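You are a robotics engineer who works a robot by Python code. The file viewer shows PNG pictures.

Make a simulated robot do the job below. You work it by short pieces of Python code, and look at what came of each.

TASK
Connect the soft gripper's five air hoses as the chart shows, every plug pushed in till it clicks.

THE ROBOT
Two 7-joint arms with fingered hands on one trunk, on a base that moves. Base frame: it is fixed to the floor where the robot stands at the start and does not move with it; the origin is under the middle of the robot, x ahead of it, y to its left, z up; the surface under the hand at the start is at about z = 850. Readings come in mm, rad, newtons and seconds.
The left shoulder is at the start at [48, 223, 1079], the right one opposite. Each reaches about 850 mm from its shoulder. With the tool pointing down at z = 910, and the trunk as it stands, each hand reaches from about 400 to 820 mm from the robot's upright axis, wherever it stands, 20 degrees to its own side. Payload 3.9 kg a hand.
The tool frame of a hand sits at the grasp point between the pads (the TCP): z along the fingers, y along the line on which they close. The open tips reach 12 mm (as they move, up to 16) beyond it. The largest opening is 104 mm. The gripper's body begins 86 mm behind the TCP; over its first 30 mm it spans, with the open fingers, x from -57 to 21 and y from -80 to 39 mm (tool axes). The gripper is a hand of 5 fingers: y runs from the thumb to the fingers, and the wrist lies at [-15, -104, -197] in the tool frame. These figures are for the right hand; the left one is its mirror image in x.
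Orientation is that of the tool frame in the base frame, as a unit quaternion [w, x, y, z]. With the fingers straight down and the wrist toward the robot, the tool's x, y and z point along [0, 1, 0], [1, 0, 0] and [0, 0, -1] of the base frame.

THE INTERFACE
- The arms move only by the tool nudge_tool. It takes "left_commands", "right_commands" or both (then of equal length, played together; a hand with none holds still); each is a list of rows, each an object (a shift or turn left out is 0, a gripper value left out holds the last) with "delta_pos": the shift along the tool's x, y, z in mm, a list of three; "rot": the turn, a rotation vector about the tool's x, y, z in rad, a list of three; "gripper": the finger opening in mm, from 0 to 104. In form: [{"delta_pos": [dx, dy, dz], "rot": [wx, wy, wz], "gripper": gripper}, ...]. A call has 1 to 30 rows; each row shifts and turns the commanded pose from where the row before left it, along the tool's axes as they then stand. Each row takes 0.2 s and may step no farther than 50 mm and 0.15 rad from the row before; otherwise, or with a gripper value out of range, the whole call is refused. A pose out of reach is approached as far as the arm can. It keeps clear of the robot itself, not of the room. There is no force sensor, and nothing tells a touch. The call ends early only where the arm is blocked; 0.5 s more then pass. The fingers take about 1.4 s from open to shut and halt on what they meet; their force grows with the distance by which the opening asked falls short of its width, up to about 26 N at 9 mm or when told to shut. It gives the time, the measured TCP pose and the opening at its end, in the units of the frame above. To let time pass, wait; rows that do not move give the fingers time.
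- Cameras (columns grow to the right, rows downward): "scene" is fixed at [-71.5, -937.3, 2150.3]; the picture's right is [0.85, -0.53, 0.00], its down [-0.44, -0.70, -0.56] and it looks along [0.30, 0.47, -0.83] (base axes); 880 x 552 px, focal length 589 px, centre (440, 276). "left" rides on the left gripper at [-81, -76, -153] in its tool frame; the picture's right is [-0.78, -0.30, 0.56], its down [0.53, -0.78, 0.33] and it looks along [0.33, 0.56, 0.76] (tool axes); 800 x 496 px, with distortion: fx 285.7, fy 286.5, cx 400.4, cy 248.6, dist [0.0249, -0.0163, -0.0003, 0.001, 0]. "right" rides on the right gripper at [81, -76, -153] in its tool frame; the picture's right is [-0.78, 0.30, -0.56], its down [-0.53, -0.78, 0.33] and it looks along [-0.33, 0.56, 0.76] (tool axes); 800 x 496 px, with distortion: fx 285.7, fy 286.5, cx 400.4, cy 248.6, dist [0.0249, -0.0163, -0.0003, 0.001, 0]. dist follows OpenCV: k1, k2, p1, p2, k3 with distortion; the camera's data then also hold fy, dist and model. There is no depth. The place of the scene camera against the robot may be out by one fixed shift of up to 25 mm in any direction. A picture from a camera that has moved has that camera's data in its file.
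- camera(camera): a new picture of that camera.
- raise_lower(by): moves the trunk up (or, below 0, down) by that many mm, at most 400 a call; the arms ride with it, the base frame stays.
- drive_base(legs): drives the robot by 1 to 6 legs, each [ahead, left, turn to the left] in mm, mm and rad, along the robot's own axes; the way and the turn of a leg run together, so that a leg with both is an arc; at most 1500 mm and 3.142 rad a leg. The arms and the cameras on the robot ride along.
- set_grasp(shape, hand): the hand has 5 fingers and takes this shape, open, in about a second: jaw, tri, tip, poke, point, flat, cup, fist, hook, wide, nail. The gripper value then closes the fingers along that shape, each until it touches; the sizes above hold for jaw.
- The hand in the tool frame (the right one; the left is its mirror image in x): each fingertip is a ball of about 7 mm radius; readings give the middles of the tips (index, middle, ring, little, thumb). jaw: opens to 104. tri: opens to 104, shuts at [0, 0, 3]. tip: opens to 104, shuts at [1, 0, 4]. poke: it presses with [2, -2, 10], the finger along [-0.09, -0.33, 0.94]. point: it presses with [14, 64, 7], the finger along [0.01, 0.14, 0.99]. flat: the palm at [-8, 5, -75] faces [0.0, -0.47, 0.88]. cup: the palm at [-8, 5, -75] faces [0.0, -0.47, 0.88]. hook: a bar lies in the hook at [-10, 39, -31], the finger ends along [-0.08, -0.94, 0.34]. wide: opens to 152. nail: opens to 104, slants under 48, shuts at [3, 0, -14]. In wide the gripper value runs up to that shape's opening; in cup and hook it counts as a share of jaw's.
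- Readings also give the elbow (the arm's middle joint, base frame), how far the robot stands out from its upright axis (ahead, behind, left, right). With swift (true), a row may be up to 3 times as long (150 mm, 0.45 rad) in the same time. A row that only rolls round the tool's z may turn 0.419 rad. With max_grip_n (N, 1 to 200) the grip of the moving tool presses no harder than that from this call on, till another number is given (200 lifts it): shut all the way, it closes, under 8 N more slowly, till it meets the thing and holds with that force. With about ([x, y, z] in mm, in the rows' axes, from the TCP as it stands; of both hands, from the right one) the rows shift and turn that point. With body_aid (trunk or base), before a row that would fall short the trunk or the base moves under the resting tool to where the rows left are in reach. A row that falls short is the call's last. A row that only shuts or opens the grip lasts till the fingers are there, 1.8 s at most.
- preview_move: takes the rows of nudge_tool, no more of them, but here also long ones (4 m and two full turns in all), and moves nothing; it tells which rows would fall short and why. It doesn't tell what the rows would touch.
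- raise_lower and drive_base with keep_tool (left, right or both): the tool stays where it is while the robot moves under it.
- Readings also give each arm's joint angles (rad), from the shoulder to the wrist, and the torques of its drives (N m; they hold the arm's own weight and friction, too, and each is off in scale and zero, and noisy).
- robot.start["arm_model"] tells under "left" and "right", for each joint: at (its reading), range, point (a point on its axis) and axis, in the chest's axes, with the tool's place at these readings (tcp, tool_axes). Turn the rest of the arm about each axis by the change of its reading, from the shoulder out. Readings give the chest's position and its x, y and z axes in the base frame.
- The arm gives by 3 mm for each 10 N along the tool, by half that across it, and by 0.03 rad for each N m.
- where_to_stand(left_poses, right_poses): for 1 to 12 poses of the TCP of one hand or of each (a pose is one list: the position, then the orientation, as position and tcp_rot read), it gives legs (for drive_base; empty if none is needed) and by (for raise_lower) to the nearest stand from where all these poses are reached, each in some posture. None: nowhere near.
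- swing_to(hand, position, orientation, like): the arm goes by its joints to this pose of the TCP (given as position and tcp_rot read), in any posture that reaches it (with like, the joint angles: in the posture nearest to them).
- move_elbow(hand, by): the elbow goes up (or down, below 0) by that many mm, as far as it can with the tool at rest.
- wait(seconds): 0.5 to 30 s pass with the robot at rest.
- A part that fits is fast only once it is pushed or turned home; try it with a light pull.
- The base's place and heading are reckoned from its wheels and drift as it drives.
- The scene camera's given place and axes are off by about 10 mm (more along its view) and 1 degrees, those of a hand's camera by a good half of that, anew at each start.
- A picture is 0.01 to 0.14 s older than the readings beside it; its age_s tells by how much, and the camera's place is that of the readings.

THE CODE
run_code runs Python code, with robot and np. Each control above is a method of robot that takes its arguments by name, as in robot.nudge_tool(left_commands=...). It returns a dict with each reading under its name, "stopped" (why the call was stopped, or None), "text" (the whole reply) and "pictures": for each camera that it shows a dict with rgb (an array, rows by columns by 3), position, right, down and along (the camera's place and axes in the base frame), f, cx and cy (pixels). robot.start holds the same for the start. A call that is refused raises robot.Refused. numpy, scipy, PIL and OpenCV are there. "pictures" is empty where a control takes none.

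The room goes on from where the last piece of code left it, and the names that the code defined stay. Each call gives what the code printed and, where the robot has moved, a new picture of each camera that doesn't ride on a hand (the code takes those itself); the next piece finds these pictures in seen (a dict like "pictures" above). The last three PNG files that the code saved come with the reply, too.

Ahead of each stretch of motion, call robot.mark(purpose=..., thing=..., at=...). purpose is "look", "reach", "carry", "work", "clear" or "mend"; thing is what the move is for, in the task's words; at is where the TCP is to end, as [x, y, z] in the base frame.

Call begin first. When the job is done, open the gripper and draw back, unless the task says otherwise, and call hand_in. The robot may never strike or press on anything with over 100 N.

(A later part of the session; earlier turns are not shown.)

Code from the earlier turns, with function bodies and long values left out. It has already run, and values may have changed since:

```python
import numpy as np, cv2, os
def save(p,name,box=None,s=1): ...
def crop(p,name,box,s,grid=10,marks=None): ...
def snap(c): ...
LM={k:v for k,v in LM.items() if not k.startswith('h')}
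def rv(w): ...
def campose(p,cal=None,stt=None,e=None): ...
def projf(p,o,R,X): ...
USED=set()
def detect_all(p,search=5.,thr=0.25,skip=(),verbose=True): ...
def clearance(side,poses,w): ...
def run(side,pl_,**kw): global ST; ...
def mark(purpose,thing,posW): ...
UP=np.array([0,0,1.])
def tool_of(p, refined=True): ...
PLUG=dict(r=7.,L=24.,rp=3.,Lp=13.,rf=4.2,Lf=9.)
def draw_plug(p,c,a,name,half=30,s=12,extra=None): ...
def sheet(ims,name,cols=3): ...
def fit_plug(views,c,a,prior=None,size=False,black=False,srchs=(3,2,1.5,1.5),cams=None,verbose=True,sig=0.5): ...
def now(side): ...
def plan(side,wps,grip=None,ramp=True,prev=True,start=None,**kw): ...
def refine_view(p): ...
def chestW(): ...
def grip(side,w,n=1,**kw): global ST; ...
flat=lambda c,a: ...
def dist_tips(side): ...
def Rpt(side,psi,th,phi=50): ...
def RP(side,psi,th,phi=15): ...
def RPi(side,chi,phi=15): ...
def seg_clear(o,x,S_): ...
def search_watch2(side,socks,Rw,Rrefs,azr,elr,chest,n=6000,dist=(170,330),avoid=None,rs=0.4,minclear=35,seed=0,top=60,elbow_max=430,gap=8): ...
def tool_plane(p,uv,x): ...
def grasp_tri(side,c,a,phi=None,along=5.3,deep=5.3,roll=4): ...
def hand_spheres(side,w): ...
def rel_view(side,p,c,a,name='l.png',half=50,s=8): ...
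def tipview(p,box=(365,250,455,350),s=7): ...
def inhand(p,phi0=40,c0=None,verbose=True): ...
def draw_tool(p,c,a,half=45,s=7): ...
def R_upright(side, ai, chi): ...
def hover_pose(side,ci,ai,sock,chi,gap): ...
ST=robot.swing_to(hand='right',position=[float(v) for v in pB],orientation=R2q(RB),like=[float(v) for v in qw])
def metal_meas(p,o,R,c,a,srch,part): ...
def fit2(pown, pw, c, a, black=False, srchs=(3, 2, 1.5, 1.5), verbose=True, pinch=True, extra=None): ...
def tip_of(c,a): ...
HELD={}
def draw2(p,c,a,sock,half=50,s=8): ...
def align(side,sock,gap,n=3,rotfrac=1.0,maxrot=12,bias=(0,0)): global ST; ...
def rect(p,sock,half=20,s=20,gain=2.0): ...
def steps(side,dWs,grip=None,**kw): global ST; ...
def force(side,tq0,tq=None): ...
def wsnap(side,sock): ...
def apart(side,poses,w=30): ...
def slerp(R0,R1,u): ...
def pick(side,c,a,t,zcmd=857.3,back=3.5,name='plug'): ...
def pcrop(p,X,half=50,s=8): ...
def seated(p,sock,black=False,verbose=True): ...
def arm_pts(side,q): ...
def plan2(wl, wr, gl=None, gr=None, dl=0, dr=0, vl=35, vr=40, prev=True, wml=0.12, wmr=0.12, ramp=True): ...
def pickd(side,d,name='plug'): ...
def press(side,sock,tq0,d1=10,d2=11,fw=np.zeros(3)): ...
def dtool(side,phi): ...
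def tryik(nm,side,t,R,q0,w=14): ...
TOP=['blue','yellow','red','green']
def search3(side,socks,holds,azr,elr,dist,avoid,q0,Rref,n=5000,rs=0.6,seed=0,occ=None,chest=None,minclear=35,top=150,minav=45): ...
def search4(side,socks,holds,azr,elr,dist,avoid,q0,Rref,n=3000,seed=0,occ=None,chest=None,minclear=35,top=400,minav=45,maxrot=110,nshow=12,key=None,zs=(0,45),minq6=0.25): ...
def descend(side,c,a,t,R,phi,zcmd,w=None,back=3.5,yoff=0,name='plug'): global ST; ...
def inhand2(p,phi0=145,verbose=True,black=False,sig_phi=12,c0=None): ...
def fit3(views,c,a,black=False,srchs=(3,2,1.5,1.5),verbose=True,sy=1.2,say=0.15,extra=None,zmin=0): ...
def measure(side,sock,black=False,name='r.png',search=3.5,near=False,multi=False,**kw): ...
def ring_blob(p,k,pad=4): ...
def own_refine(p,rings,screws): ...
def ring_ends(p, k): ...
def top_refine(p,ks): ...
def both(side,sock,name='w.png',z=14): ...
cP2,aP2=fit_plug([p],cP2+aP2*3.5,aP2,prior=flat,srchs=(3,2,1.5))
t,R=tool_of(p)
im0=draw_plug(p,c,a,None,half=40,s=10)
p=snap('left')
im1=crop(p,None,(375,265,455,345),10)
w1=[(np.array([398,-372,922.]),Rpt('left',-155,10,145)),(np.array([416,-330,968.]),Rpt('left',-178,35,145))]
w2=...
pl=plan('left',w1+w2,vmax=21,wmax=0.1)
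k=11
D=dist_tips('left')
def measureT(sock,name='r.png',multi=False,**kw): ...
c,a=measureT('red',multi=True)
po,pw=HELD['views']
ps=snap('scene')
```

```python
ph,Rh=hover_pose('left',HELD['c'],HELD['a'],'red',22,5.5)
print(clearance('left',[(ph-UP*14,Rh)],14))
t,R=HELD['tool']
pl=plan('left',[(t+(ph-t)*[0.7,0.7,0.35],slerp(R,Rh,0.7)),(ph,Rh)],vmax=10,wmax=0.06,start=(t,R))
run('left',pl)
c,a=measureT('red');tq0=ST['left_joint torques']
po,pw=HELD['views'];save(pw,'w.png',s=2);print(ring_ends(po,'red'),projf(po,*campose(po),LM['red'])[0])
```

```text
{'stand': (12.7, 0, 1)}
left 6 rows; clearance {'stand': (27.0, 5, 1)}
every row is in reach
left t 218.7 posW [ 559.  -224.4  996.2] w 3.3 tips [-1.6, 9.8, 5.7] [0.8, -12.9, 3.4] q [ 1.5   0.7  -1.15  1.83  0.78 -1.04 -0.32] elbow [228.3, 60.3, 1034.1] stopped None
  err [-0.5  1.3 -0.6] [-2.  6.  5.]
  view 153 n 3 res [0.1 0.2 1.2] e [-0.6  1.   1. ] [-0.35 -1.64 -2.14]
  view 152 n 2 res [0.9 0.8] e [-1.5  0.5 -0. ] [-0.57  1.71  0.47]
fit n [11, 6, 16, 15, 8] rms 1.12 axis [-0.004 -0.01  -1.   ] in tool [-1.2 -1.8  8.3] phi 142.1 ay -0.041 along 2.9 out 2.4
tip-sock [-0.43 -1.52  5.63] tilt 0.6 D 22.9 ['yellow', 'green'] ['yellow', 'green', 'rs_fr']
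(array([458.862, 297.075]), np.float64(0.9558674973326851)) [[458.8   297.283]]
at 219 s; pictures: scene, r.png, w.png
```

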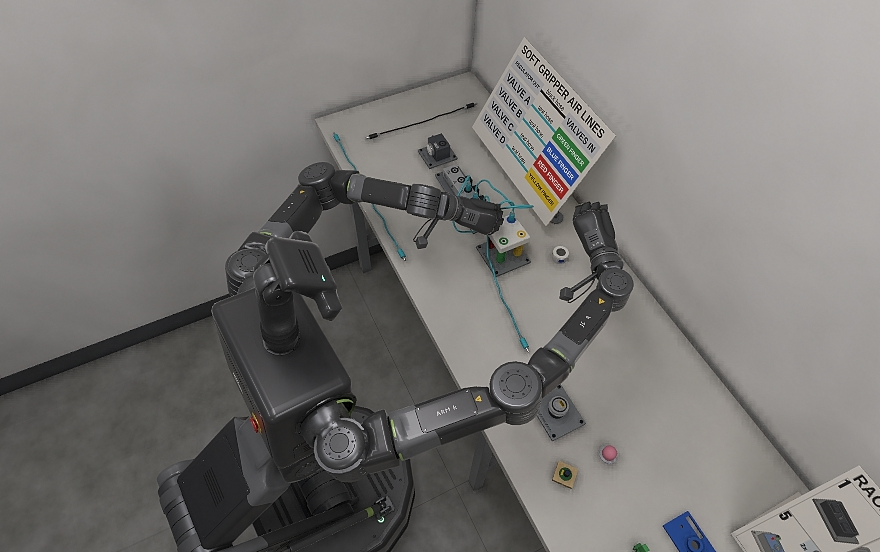

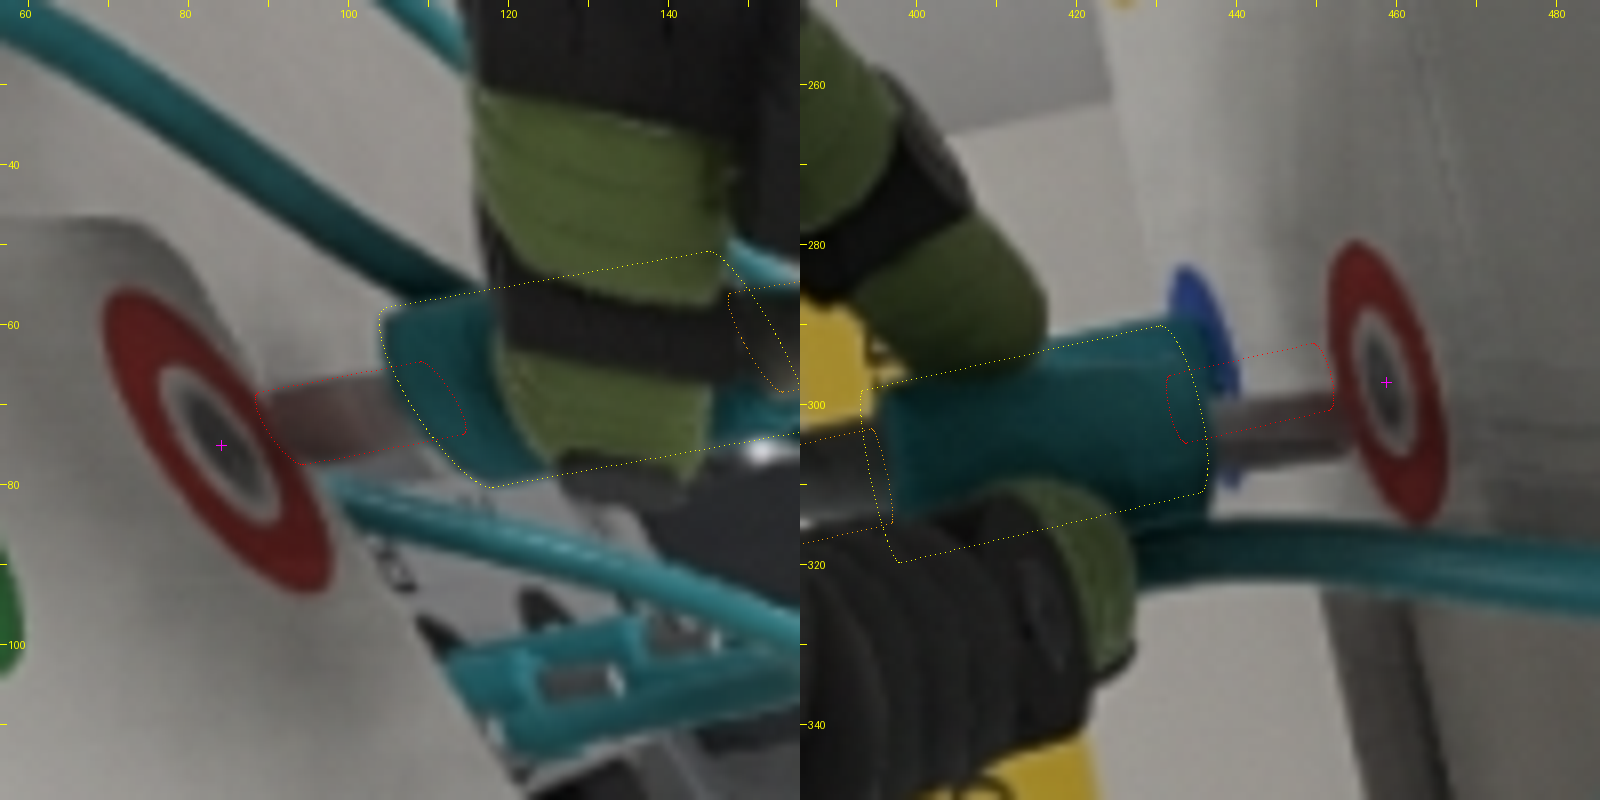

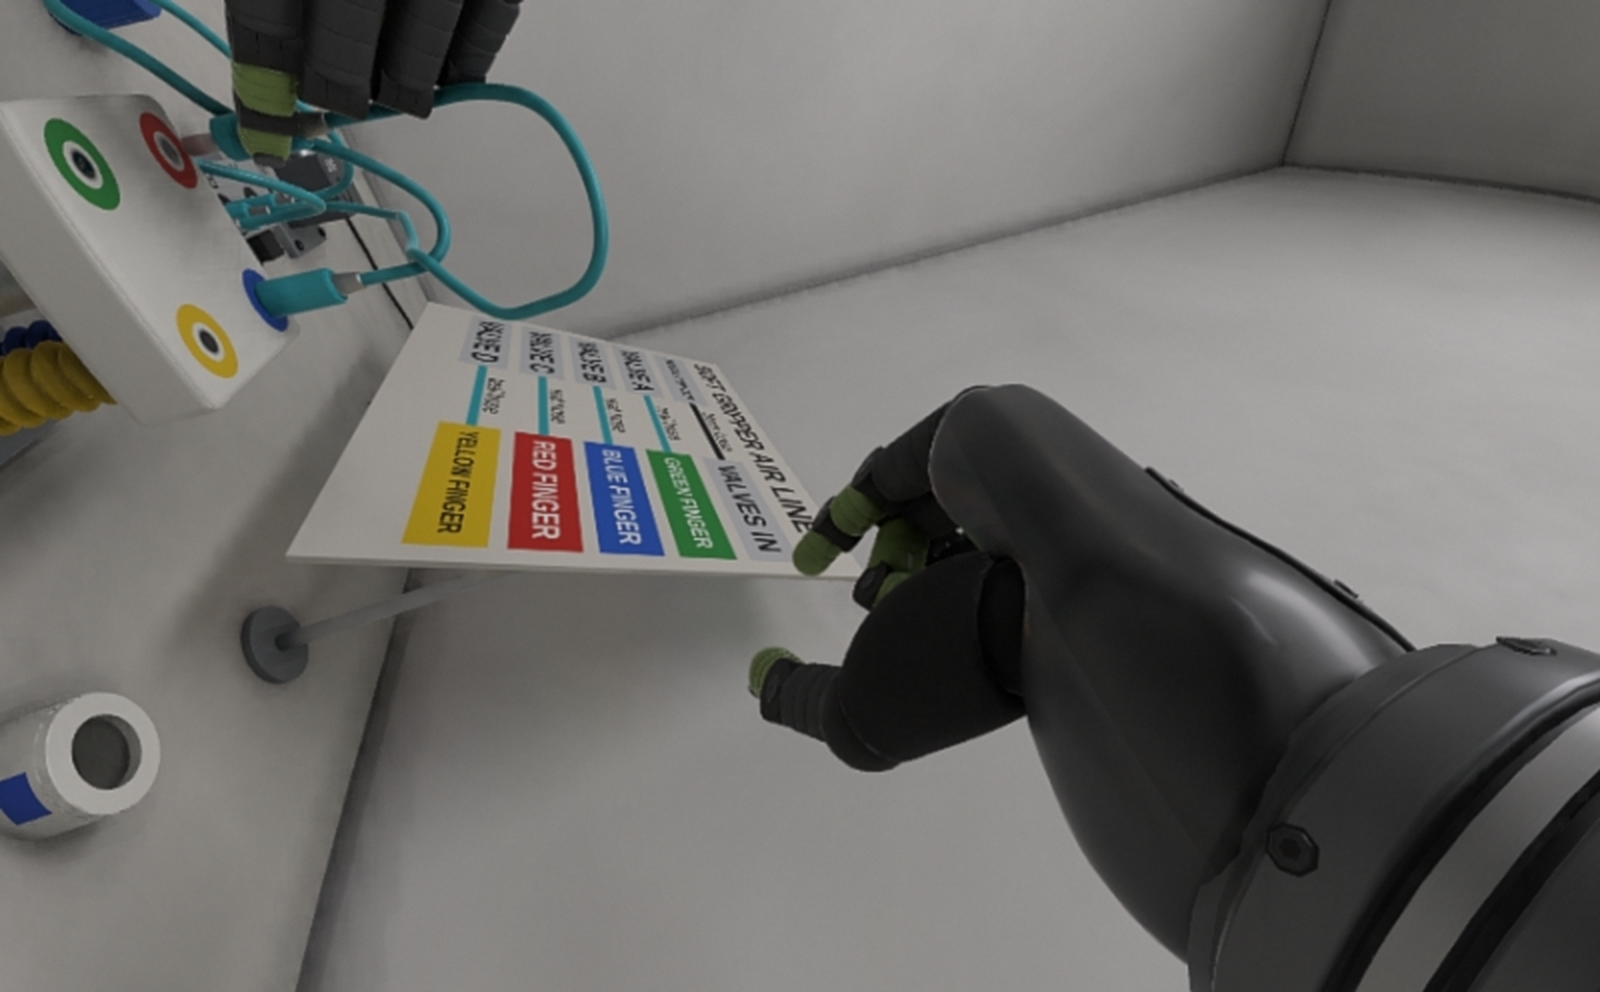

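```python
po['mask']=lambda q:(q[0]>412 and q[1]<293.6) or (q[0]>426 and q[1]>313)
c,a=fit3([po,pw],c+np.array([0.4,2.0,-0.6]),np.array([0.015,0.06,-1]),zmin=LM['red'][2]+0.5,srchs=(2,1.5,1.2))
print((tip_of(c,a)-LM['red']).round(2))
sheet([draw2(pw,c,a,LM['red']),draw2(po,c,a,LM['red'])],'r.png')
```

```text
fit n [3, 14, 18, 13, 8] rms 0.9 axis [ 0.006  0.117 -0.993] in tool [-0.9 -2.6  8.6] phi 138.8 ay -0.155 along 3.2 out 2.7
[-0.01  2.54  5.8 ]
at 219 s; pictures: r.png
```

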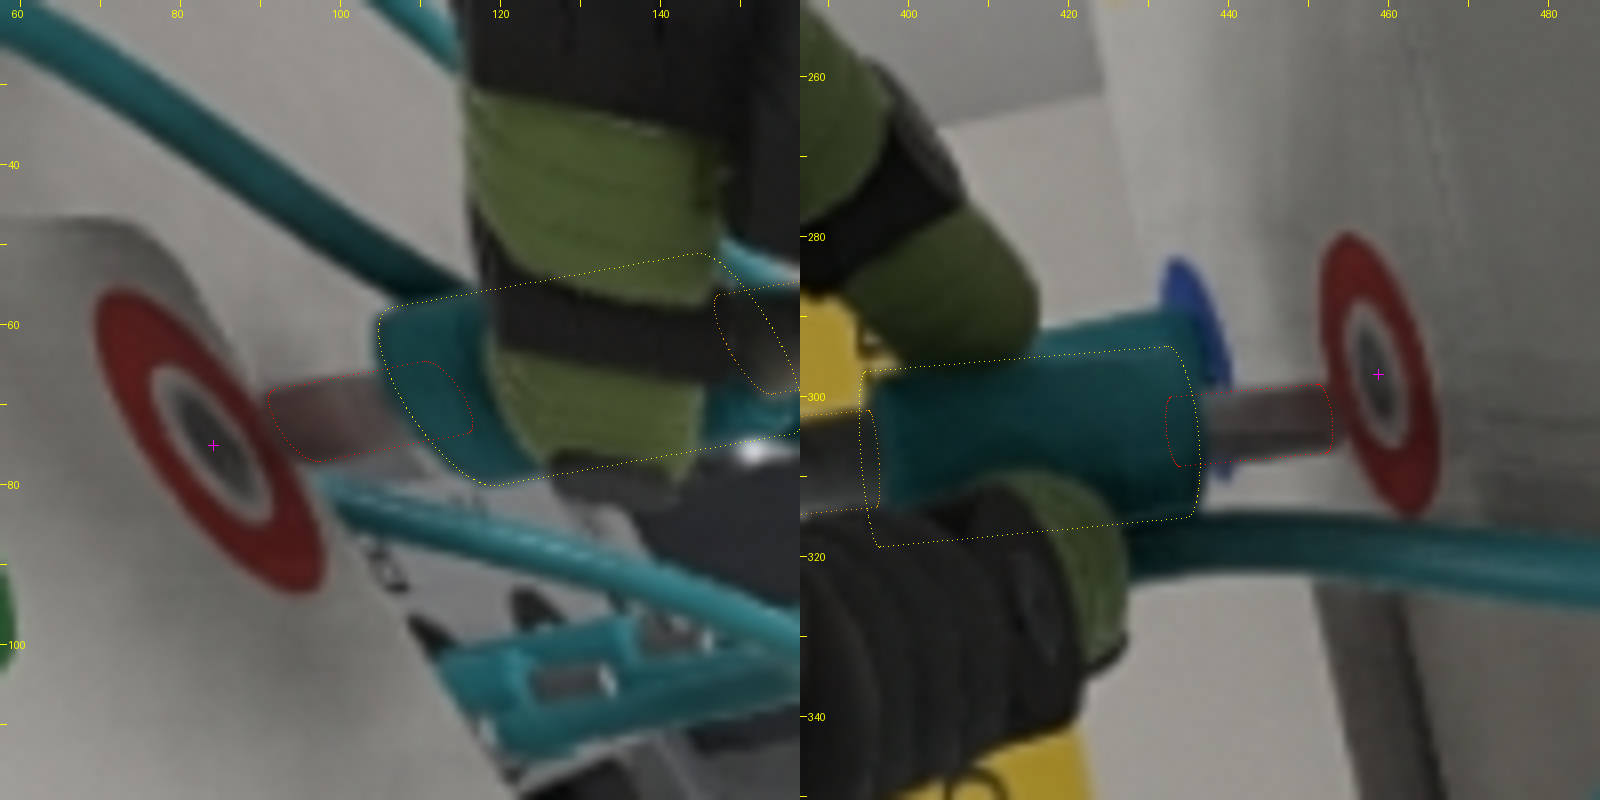

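```python
t,R=HELD['tool'];HELD['w']=(c,a);HELD['c'],HELD['a']=(c-t)@R,a@R
mark('work','C hose plug into the red port',LM['red']+UP*18)
align('left','red',2.6,n=3,rotfrac=1.0)
c,a=measureT('red',srchs=(2,1.5,1.2));tq0=ST['left_joint torques']
```

```text
align: shift [ 0.  -2.5 -3.2] turn [-6.7  0.3  0. ] {'stand': (22.4, 0, 1)}
left t 220.8 posW [ 559.7 -223.6  994. ] w 3.3 tips [-1.6, 9.8, 5.7] [0.8, -12.9, 3.4] q [ 1.45  0.73 -1.11  1.84  0.79 -0.95 -0.27] elbow [218.8, 69.6, 1025.0] stopped None
  view 155 n 3 res [0.2 0.2 1.1] e [-0.4  0.8  1.2] [-0.37 -1.54 -2.09]
  view 154 n 2 res [0.8 0.7] e [-0.9  0.1 -0.3] [-0.71 -0.04  0.16]
fit n [15, 14, 12, 9, 8] rms 1.07 axis [ 0.027  0.068 -0.997] in tool [-1.3 -1.8  8.2] phi 136.1 ay -0.206 along 3.2 out 2.0
tip-sock [1.01 0.49 3.03] tilt 4.2 D 22.9 ['yellow', 'green'] ['yellow', 'green', 'rs_fr']
at 221 s; pictures: scene, r.png
```

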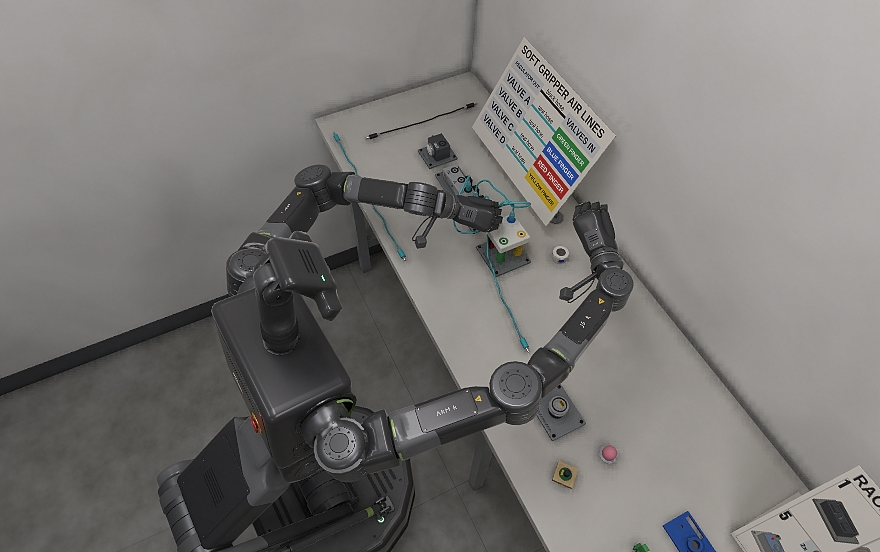

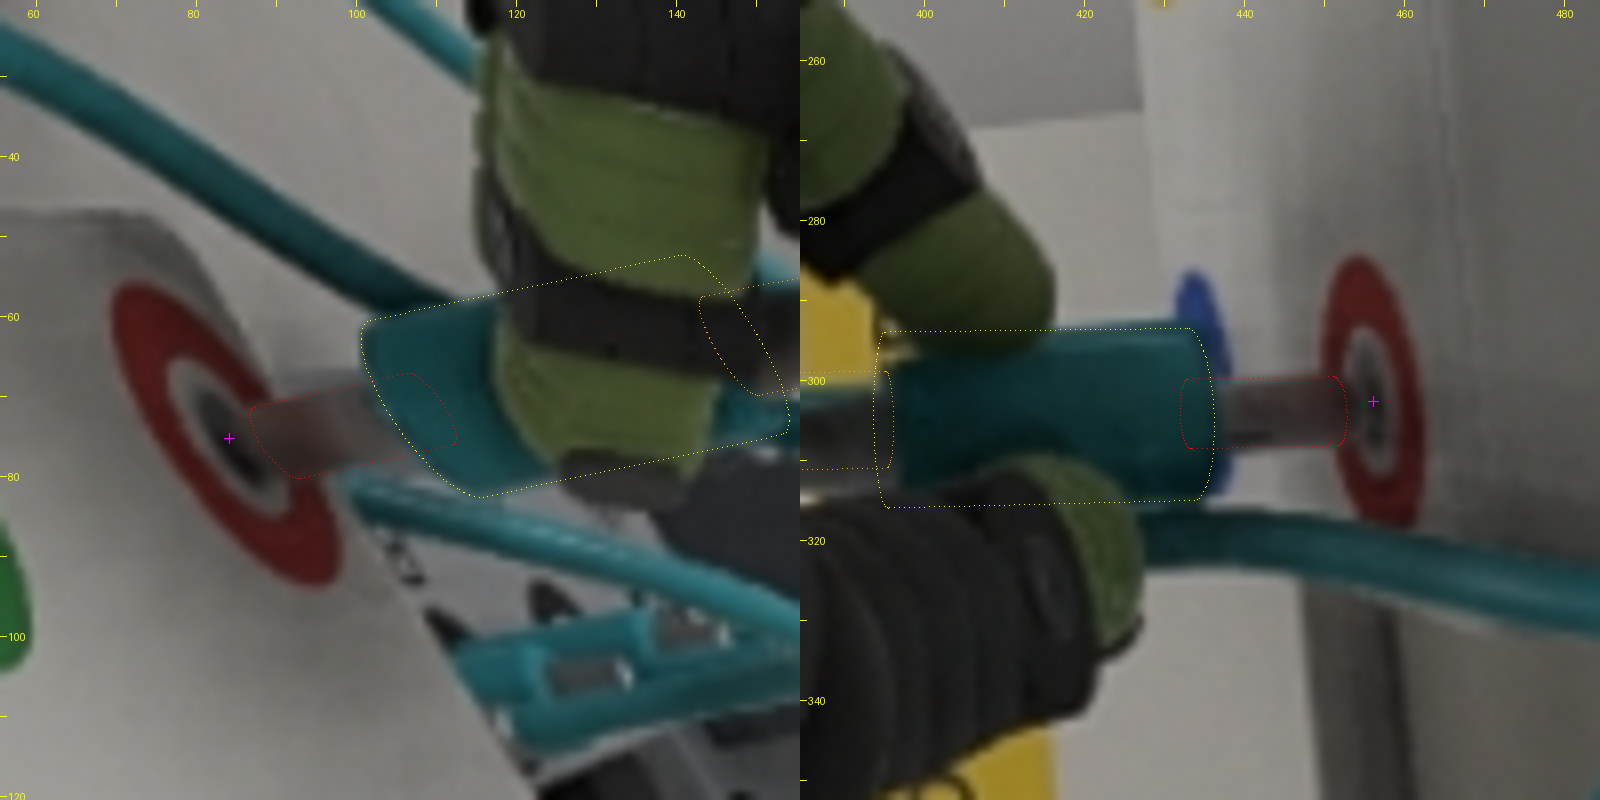

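```python
steps('left',[(-0.9,-0.7,-1.2),(0,0,-2.8),(0.2,0.3,-3),(0.2,0.4,-2.5)])
print(force('left',tq0),dist_tips('left'))
po,p1=both('left','red')
```

```text
left t 225.1 posW [ 559.5 -223.6  987.8] w 3.8 tips [-1.6, 9.8, 5.7] [2.7, -11.3, 2.8] q [ 1.43  0.73 -1.11  1.84  0.77 -0.94 -0.26] elbow [216.7, 71.2, 1018.5] stopped None
  asked [-0.5  0.  -9.5] moved [-2.26 -1.95 -7.14] turn [-1. -5.  1.] tq [12.96, 1.39, 5.01, -0.24, -0.25, 0.39, 0.11]
(array([-1.6, -0.4,  4. ]), 3.8) 21.7
  view 156 n 3 res [0.1 0.3 1. ] e [-0.1  0.7  1.2] [-0.26 -1.52 -2.  ]
at 225 s; pictures: scene, w.png
```

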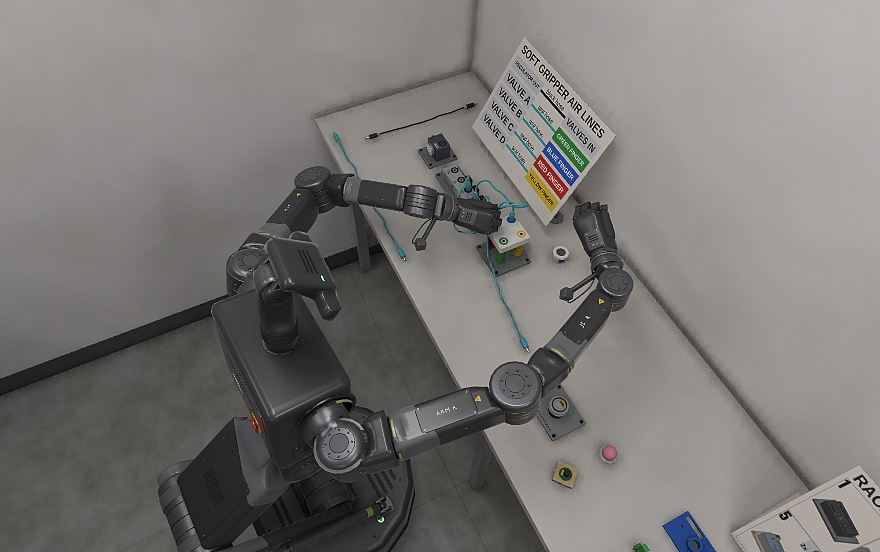

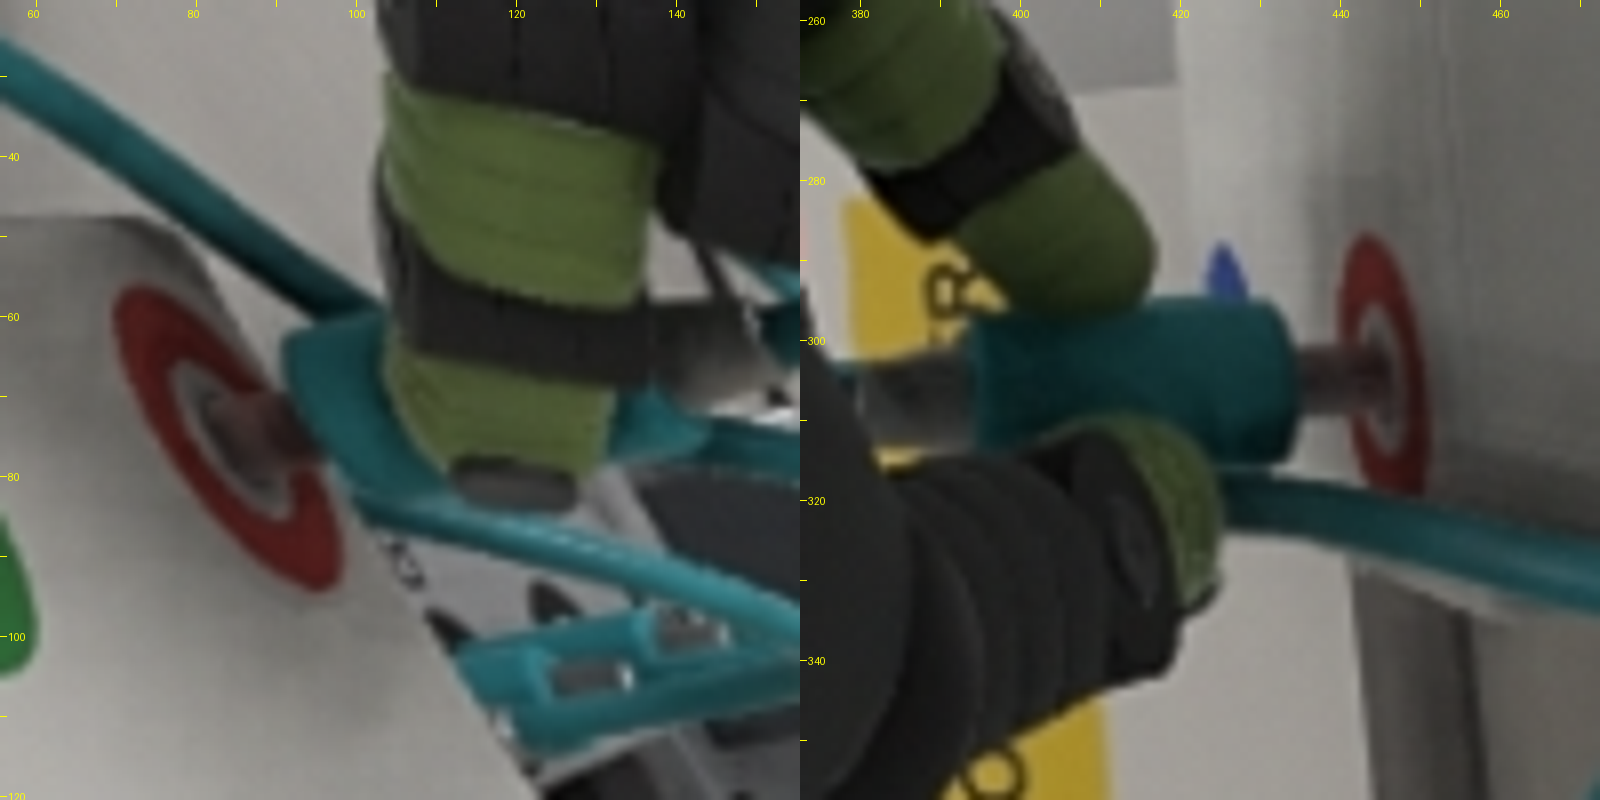

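```python
steps('left',[(0.3,0.7,-2),(0.2,0.4,-2)])
print(force('left',tq0),dist_tips('left'))
po,p1=both('left','red')
```

```text
left t 225.8 posW [ 559.1 -222.9  983.3] w 3.4 tips [-1.6, 9.8, 5.7] [2.7, -11.3, 2.8] q [ 1.42  0.74 -1.11  1.84  0.77 -0.93 -0.26] elbow [219.2, 73.8, 1017.8] stopped None
  asked [ 0.5  1.1 -4. ] moved [ 0.59  0.57 -2.09] turn [ 0. -0. -1.] tq [12.28, 2.29, 4.87, -0.01, -0.31, 0.28, 0.13]
(array([ 1. , -2.1,  4.3]), 4.6) 21.7
  view 158 n 3 res [0.1 0.3 0.9] e [-0.1  0.3  1.1] [-0.28 -1.49 -1.98]
at 226 s; pictures: scene, w.png
```

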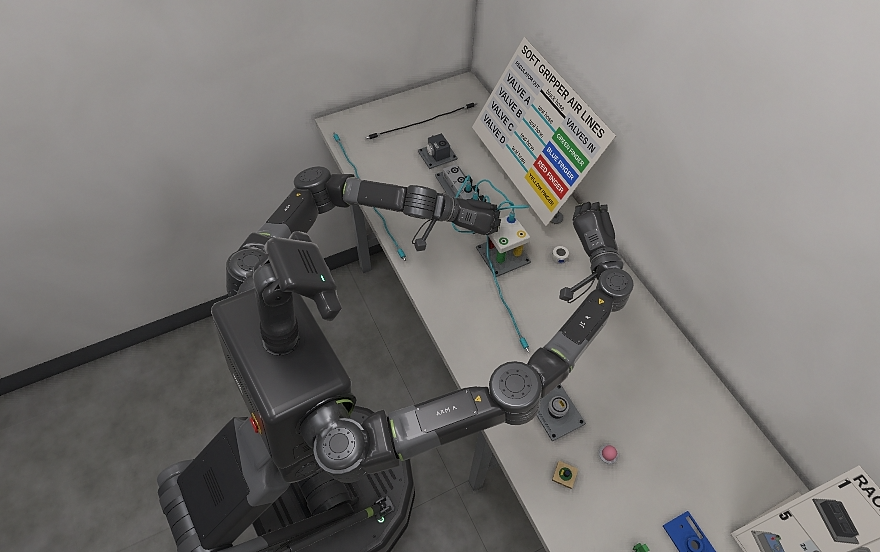

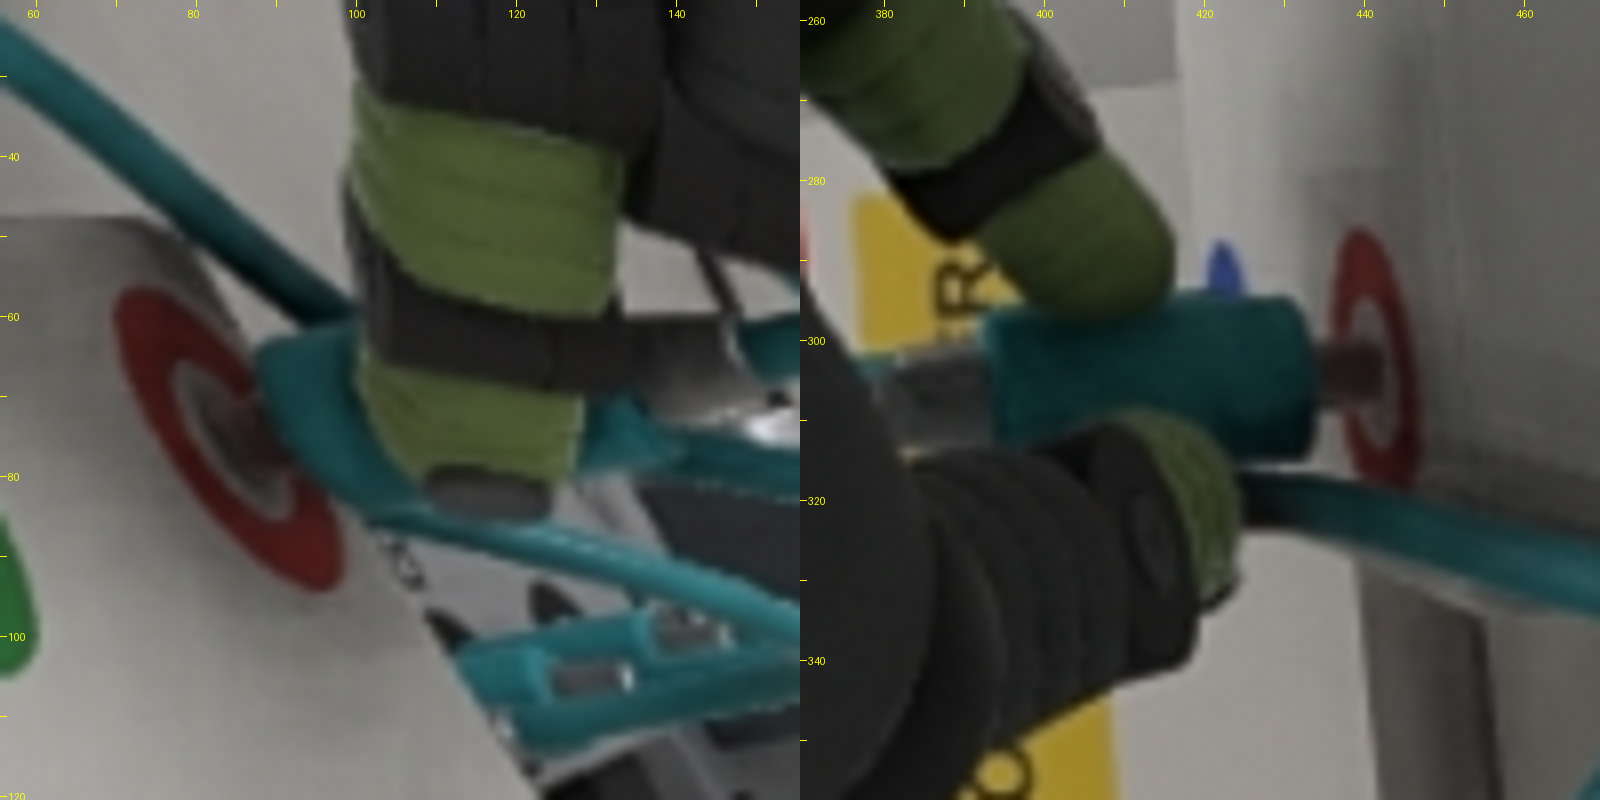

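```python
steps('left',[(0.3,0.6,-2),(0.2,0.5,-3),(0,0,-3)],max_grip_n=11)
print(force('left',tq0),dist_tips('left'))
po,p1=both('left','red')
```

```text
left t 226.7 posW [ 558.6 -223.6  980.7] w 3.3 tips [-1.6, 9.8, 5.7] [5.3, -10.3, 3.3] q [ 1.4   0.74 -1.11  1.84  0.75 -0.92 -0.26] elbow [216.4, 69.5, 1015.1] stopped None
  asked [ 0.5  1.1 -8. ] moved [ 1.41 -0.43 -4.53] turn [-2. -6. -2.] tq [9.16, 2.68, 2.34, -1.67, 0.04, -0.42, 0.17]
(array([-2.8, -1.9, 10.4]), 10.1) 21.4
  view 160 n 3 res [0.2 0.2 0.8] e [0.6 0.3 1.3] [-0.44 -2.3  -1.81]
at 227 s; pictures: scene, w.png
```

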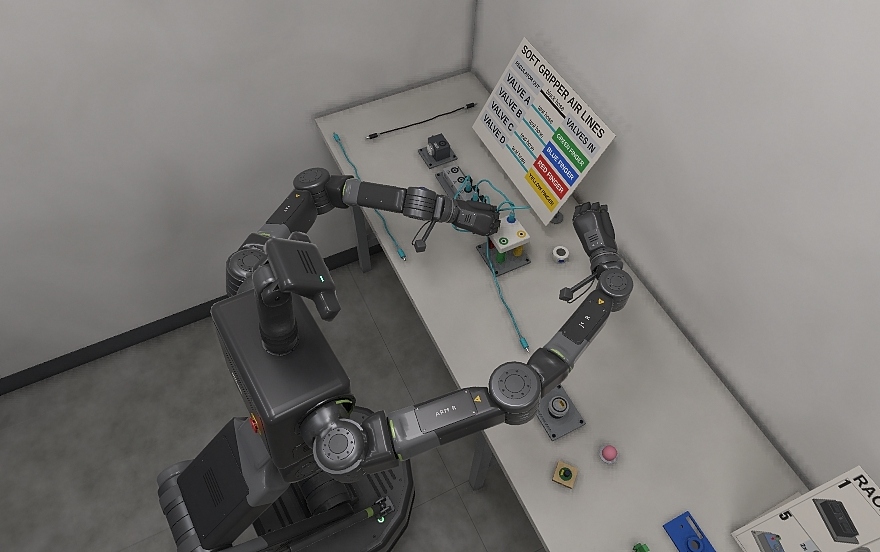

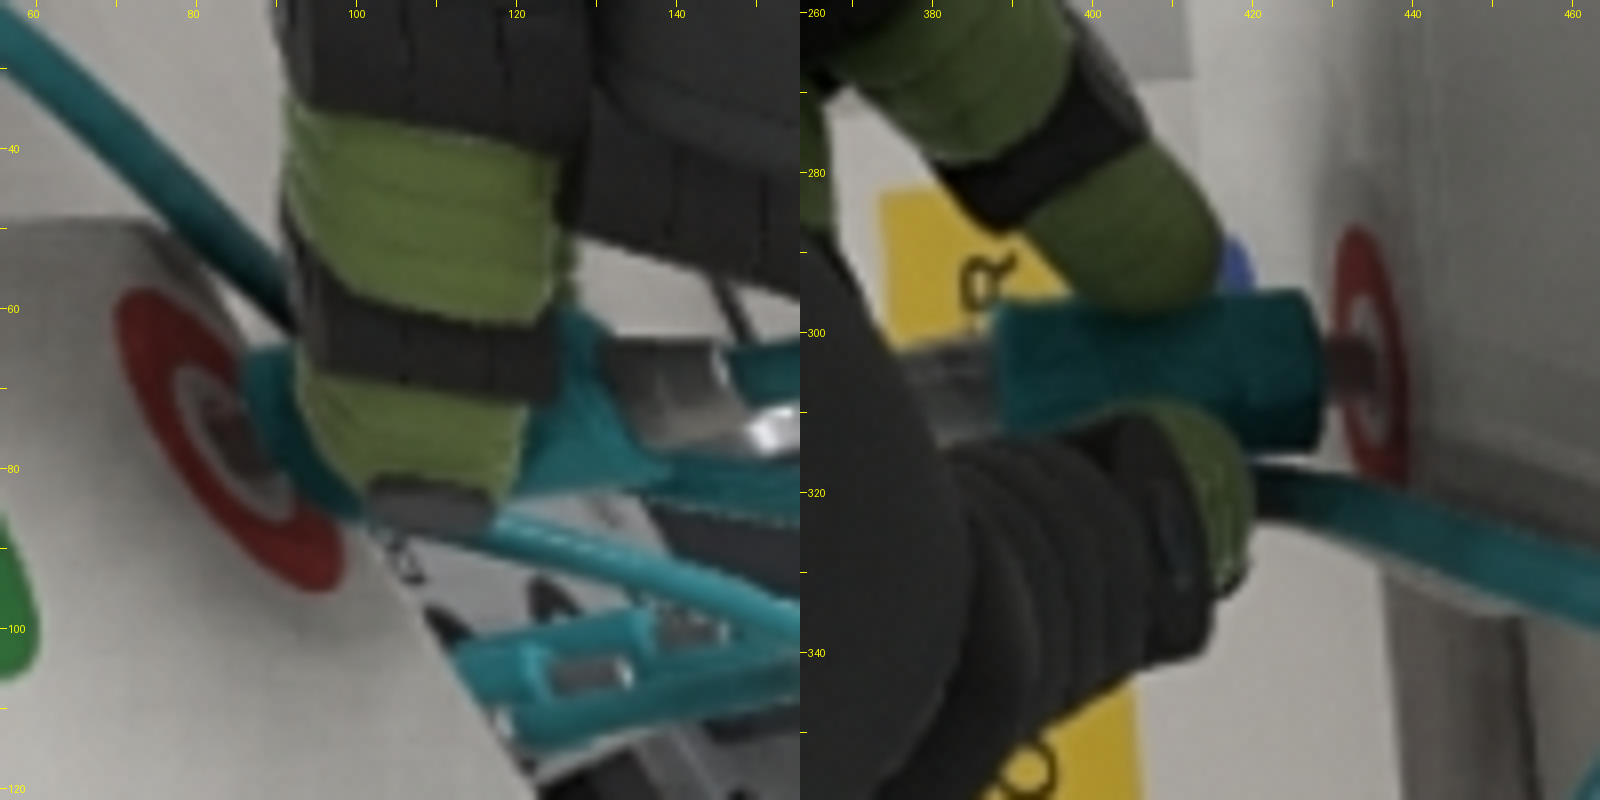

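```python
po,pw=both('left','red')
print(force('left',tq0),dist_tips('left'))
print({k:v for k,v in ST.items() if k not in('pictures','text')})
```

```text
  view 162 n 3 res [0.2 0.2 0.8] e [0.6 0.3 1.3] [-0.43 -2.29 -1.82]
(array([-2.8, -1.9, 10.4]), 10.1) 21.4
{'stopped': None, 't': 226.7, 'left_position': [560.8, -231.1, 980.7], 'left_tcp_rot': [-0.007, 0.882, 0.206, 0.424], 'left_gripper_width': 3.3, 'left_shape': 'tip', 'left_fingertips': [[-1.6, 9.8, 5.7], [7.9, -3.0, -58.2], [25.6, -4.3, -65.4], [36.6, -5.1, -71.0], [5.3, -10.3, 3.3]], 'left_joint angles': [1.405, 0.738, -1.112, 1.845, 0.75, -0.918, -0.258], 'left_joint torques': [9.16, 2.68, 2.34, -1.67, 0.04, -0.42, 0.17], 'left_elbow': [216.4, 69.5, 1015.1], 'right_position': [693.5, -407.6, 1110.1], 'right_tcp_rot': [0.393, 0.059, 0.848, 0.351], 'right_gripper_width': 27.0, 'right_shape': 'tip', 'right_fingertips': [[-0.4, 20.9, 4.2], [-8.8, -3.3, -46.2], [-25.7, -6.3, -54.9], [-36.6, -7.9, -62.2], [0.1, -22.0, 3.3]], 'right_joint angles': [1.826, 0.321, -1.648, 0.609, 0.07, 0.803, 0.97], 'right_joint torques': [19.03, -1.15, 4.81, -0.55, 0.92, 0.07, 0.04], 'right_elbow': [288.5, -668.6, 1120.7], "left joints allow a turn about the tool's z of": [3.316, -3.142], 'trunk travel left (down, up)': [-200.0, 191.0], 'robot x, y, heading': [-77.3, -356.8, 0.01], 'stands out': [789.0, 414.0, 506.0, 370.0], 'chest position': [-68.0, -359.9, 1083.9], 'chest axes': [[0.9914, 0.0032, -0.1307], [-0.0032, 1.0, 0.0002], [0.1307, 0.0003, 0.9914]]}
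at 227 s; pictures: w.png
```

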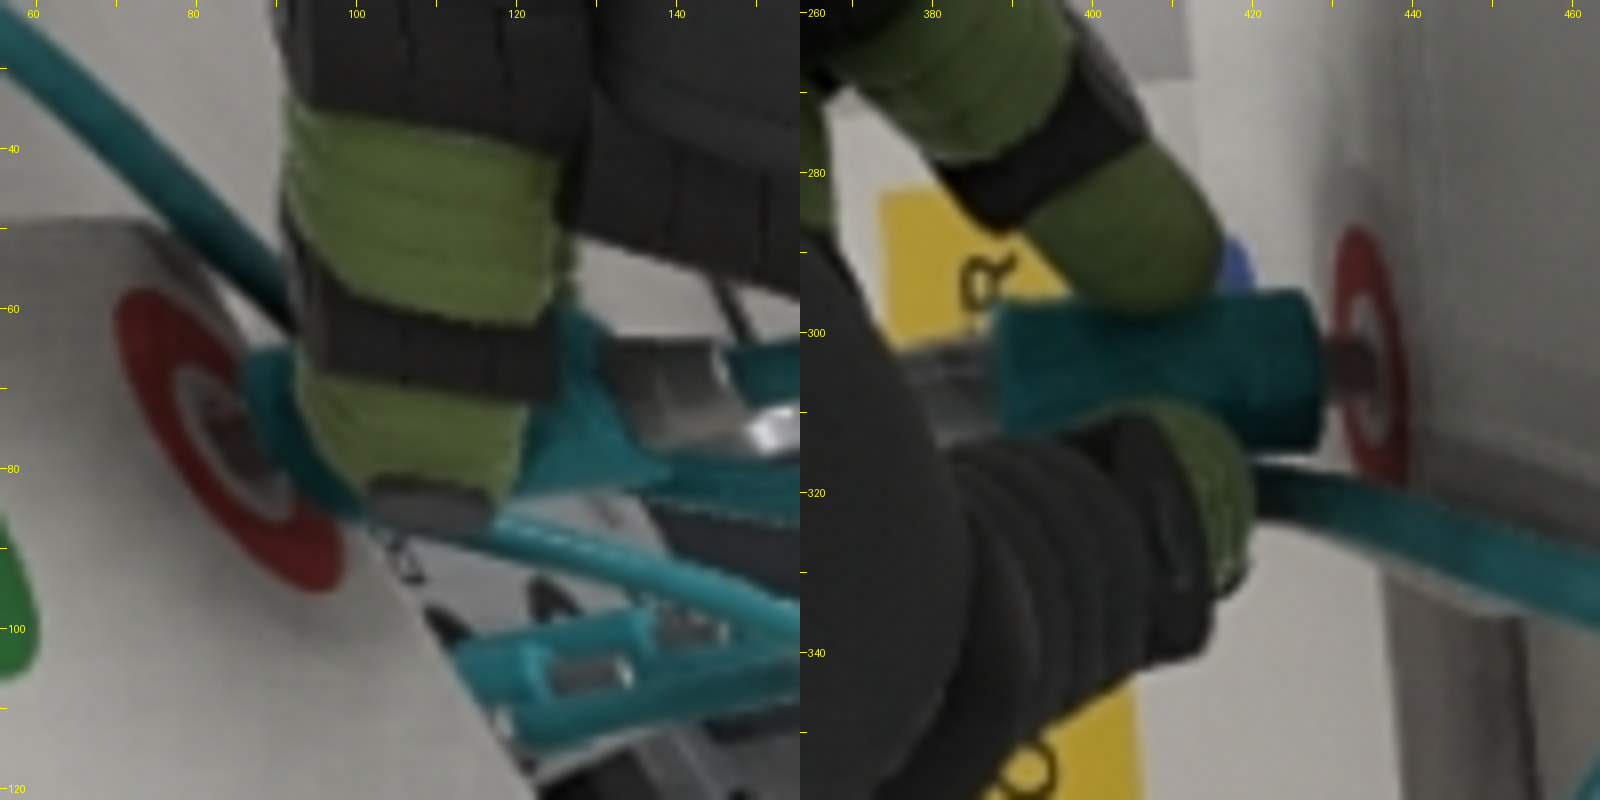

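```python
c,a=measureT('red')
t,R=now('left');print(t,R.round(3)); print(PLUG)
```

```text
  view 165 n 3 res [0.2 0.2 0.8] e [0.6 0.3 1.3] [-0.42 -2.29 -1.83]
  view 164 n 2 res [0.8 0.5] e [-2.2  1.  -0.1] [0.16 0.96 0.03]
fit n [4, 0, 5, 2, 4] rms 0.86 axis [ 0.078 -0.081 -0.994] in tool [ 3.5 -0.9  5.9] phi 137.2 ay -0.056 along -0.3 out 2.2
tip-sock [ 3.37 -3.23 -6.26] tilt 6.5 D 21.4 ['yellow', 'green'] ['yellow', 'green', 'rs_fr']
[ 559.5   -226.797  979.771] [[ 0.554  0.373  0.744]
 [ 0.359 -0.914  0.191]
 [ 0.751  0.161 -0.64 ]]
{'r': 6.9, 'L': 25.2, 'rp': 2.8, 'Lp': 12.5, 'rf': 3.8, 'Lf': 8.2}
at 227 s; pictures: r.png
```

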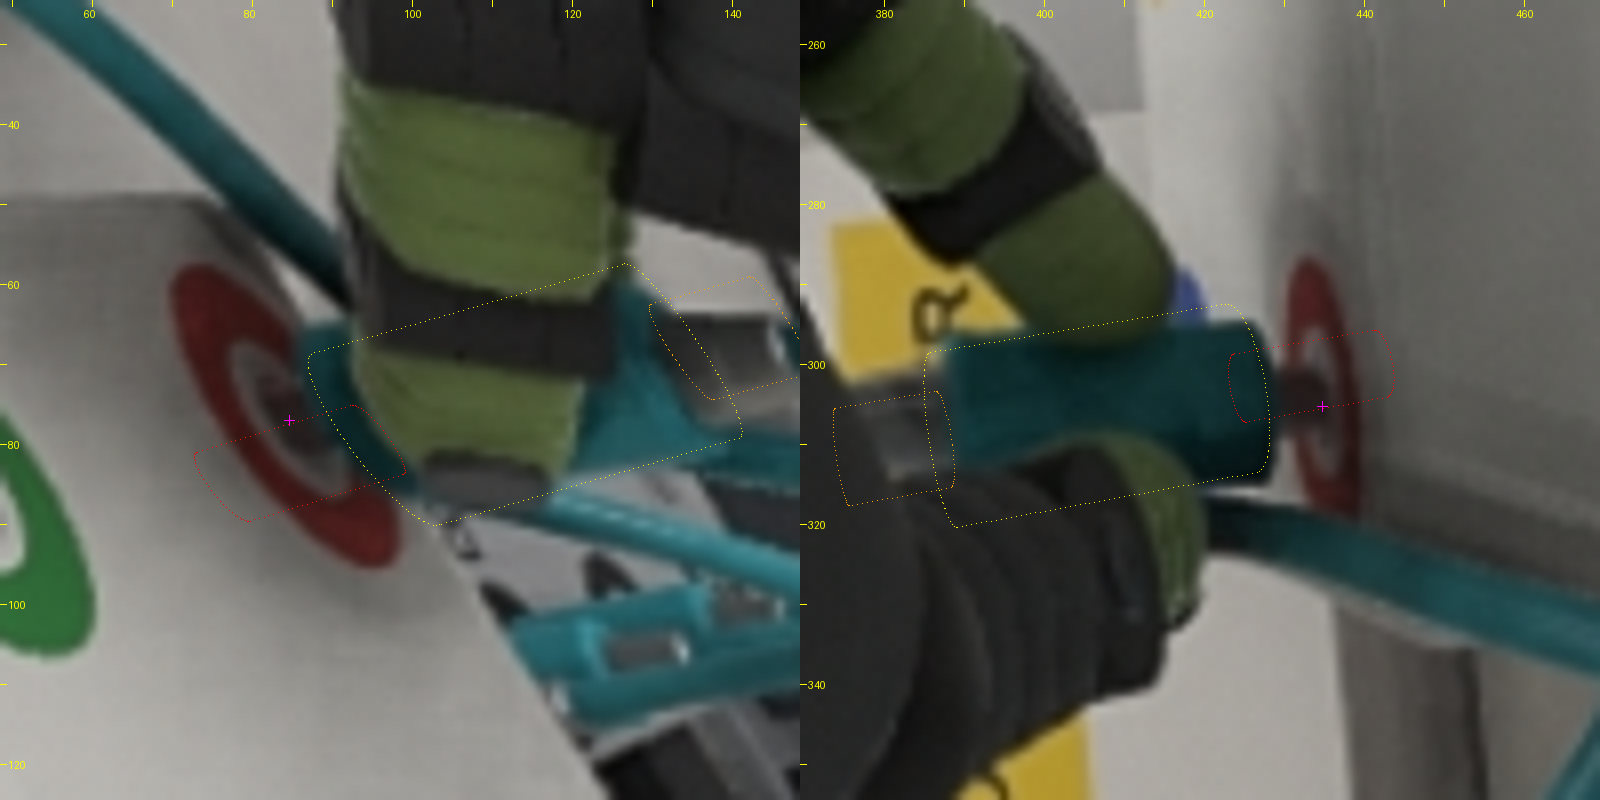

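```python
mark('work','plug of the C hose into the red port',LM['red']+UP*32)
steps('left',[UP*4.5,UP*4.0,UP*0,UP*0],grip=[0,0,12,22])
print(force('left',tq0),dist_tips('left'))
po,pw=both('left','red')
t,R=now('left');print('tips mid - sock',(t+R@np.array([-0.7,-0.9,4.0])-LM['red']).round(1))
```

```text
left t 228.6 posW [ 560.9 -220.4  983. ] w 26.7 tips [-0.3, 17.6, 3.8] [-1.1, -21.9, 2.1] q [ 1.42  0.74 -1.11  1.84  0.78 -0.93 -0.27] elbow [215.6, 73.5, 1018.4] stopped None
  asked [0.  0.  8.5] moved [0.14 1.92 3.11] turn [ 1. 10.  0.] tq [14.72, 1.34, 6.61, 0.75, -0.52, 0.95, 0.03]
(array([ 0.9, -0.7,  0.3]), 0.5) 39.5
  view 166 n 3 res [0.1 0.3 0.8] e [0.8 0.7 1.3] [-0.09 -1.52 -2.07]
tips mid - sock [-2.5 -2.5 20.1]
at 229 s; pictures: scene, w.png
```

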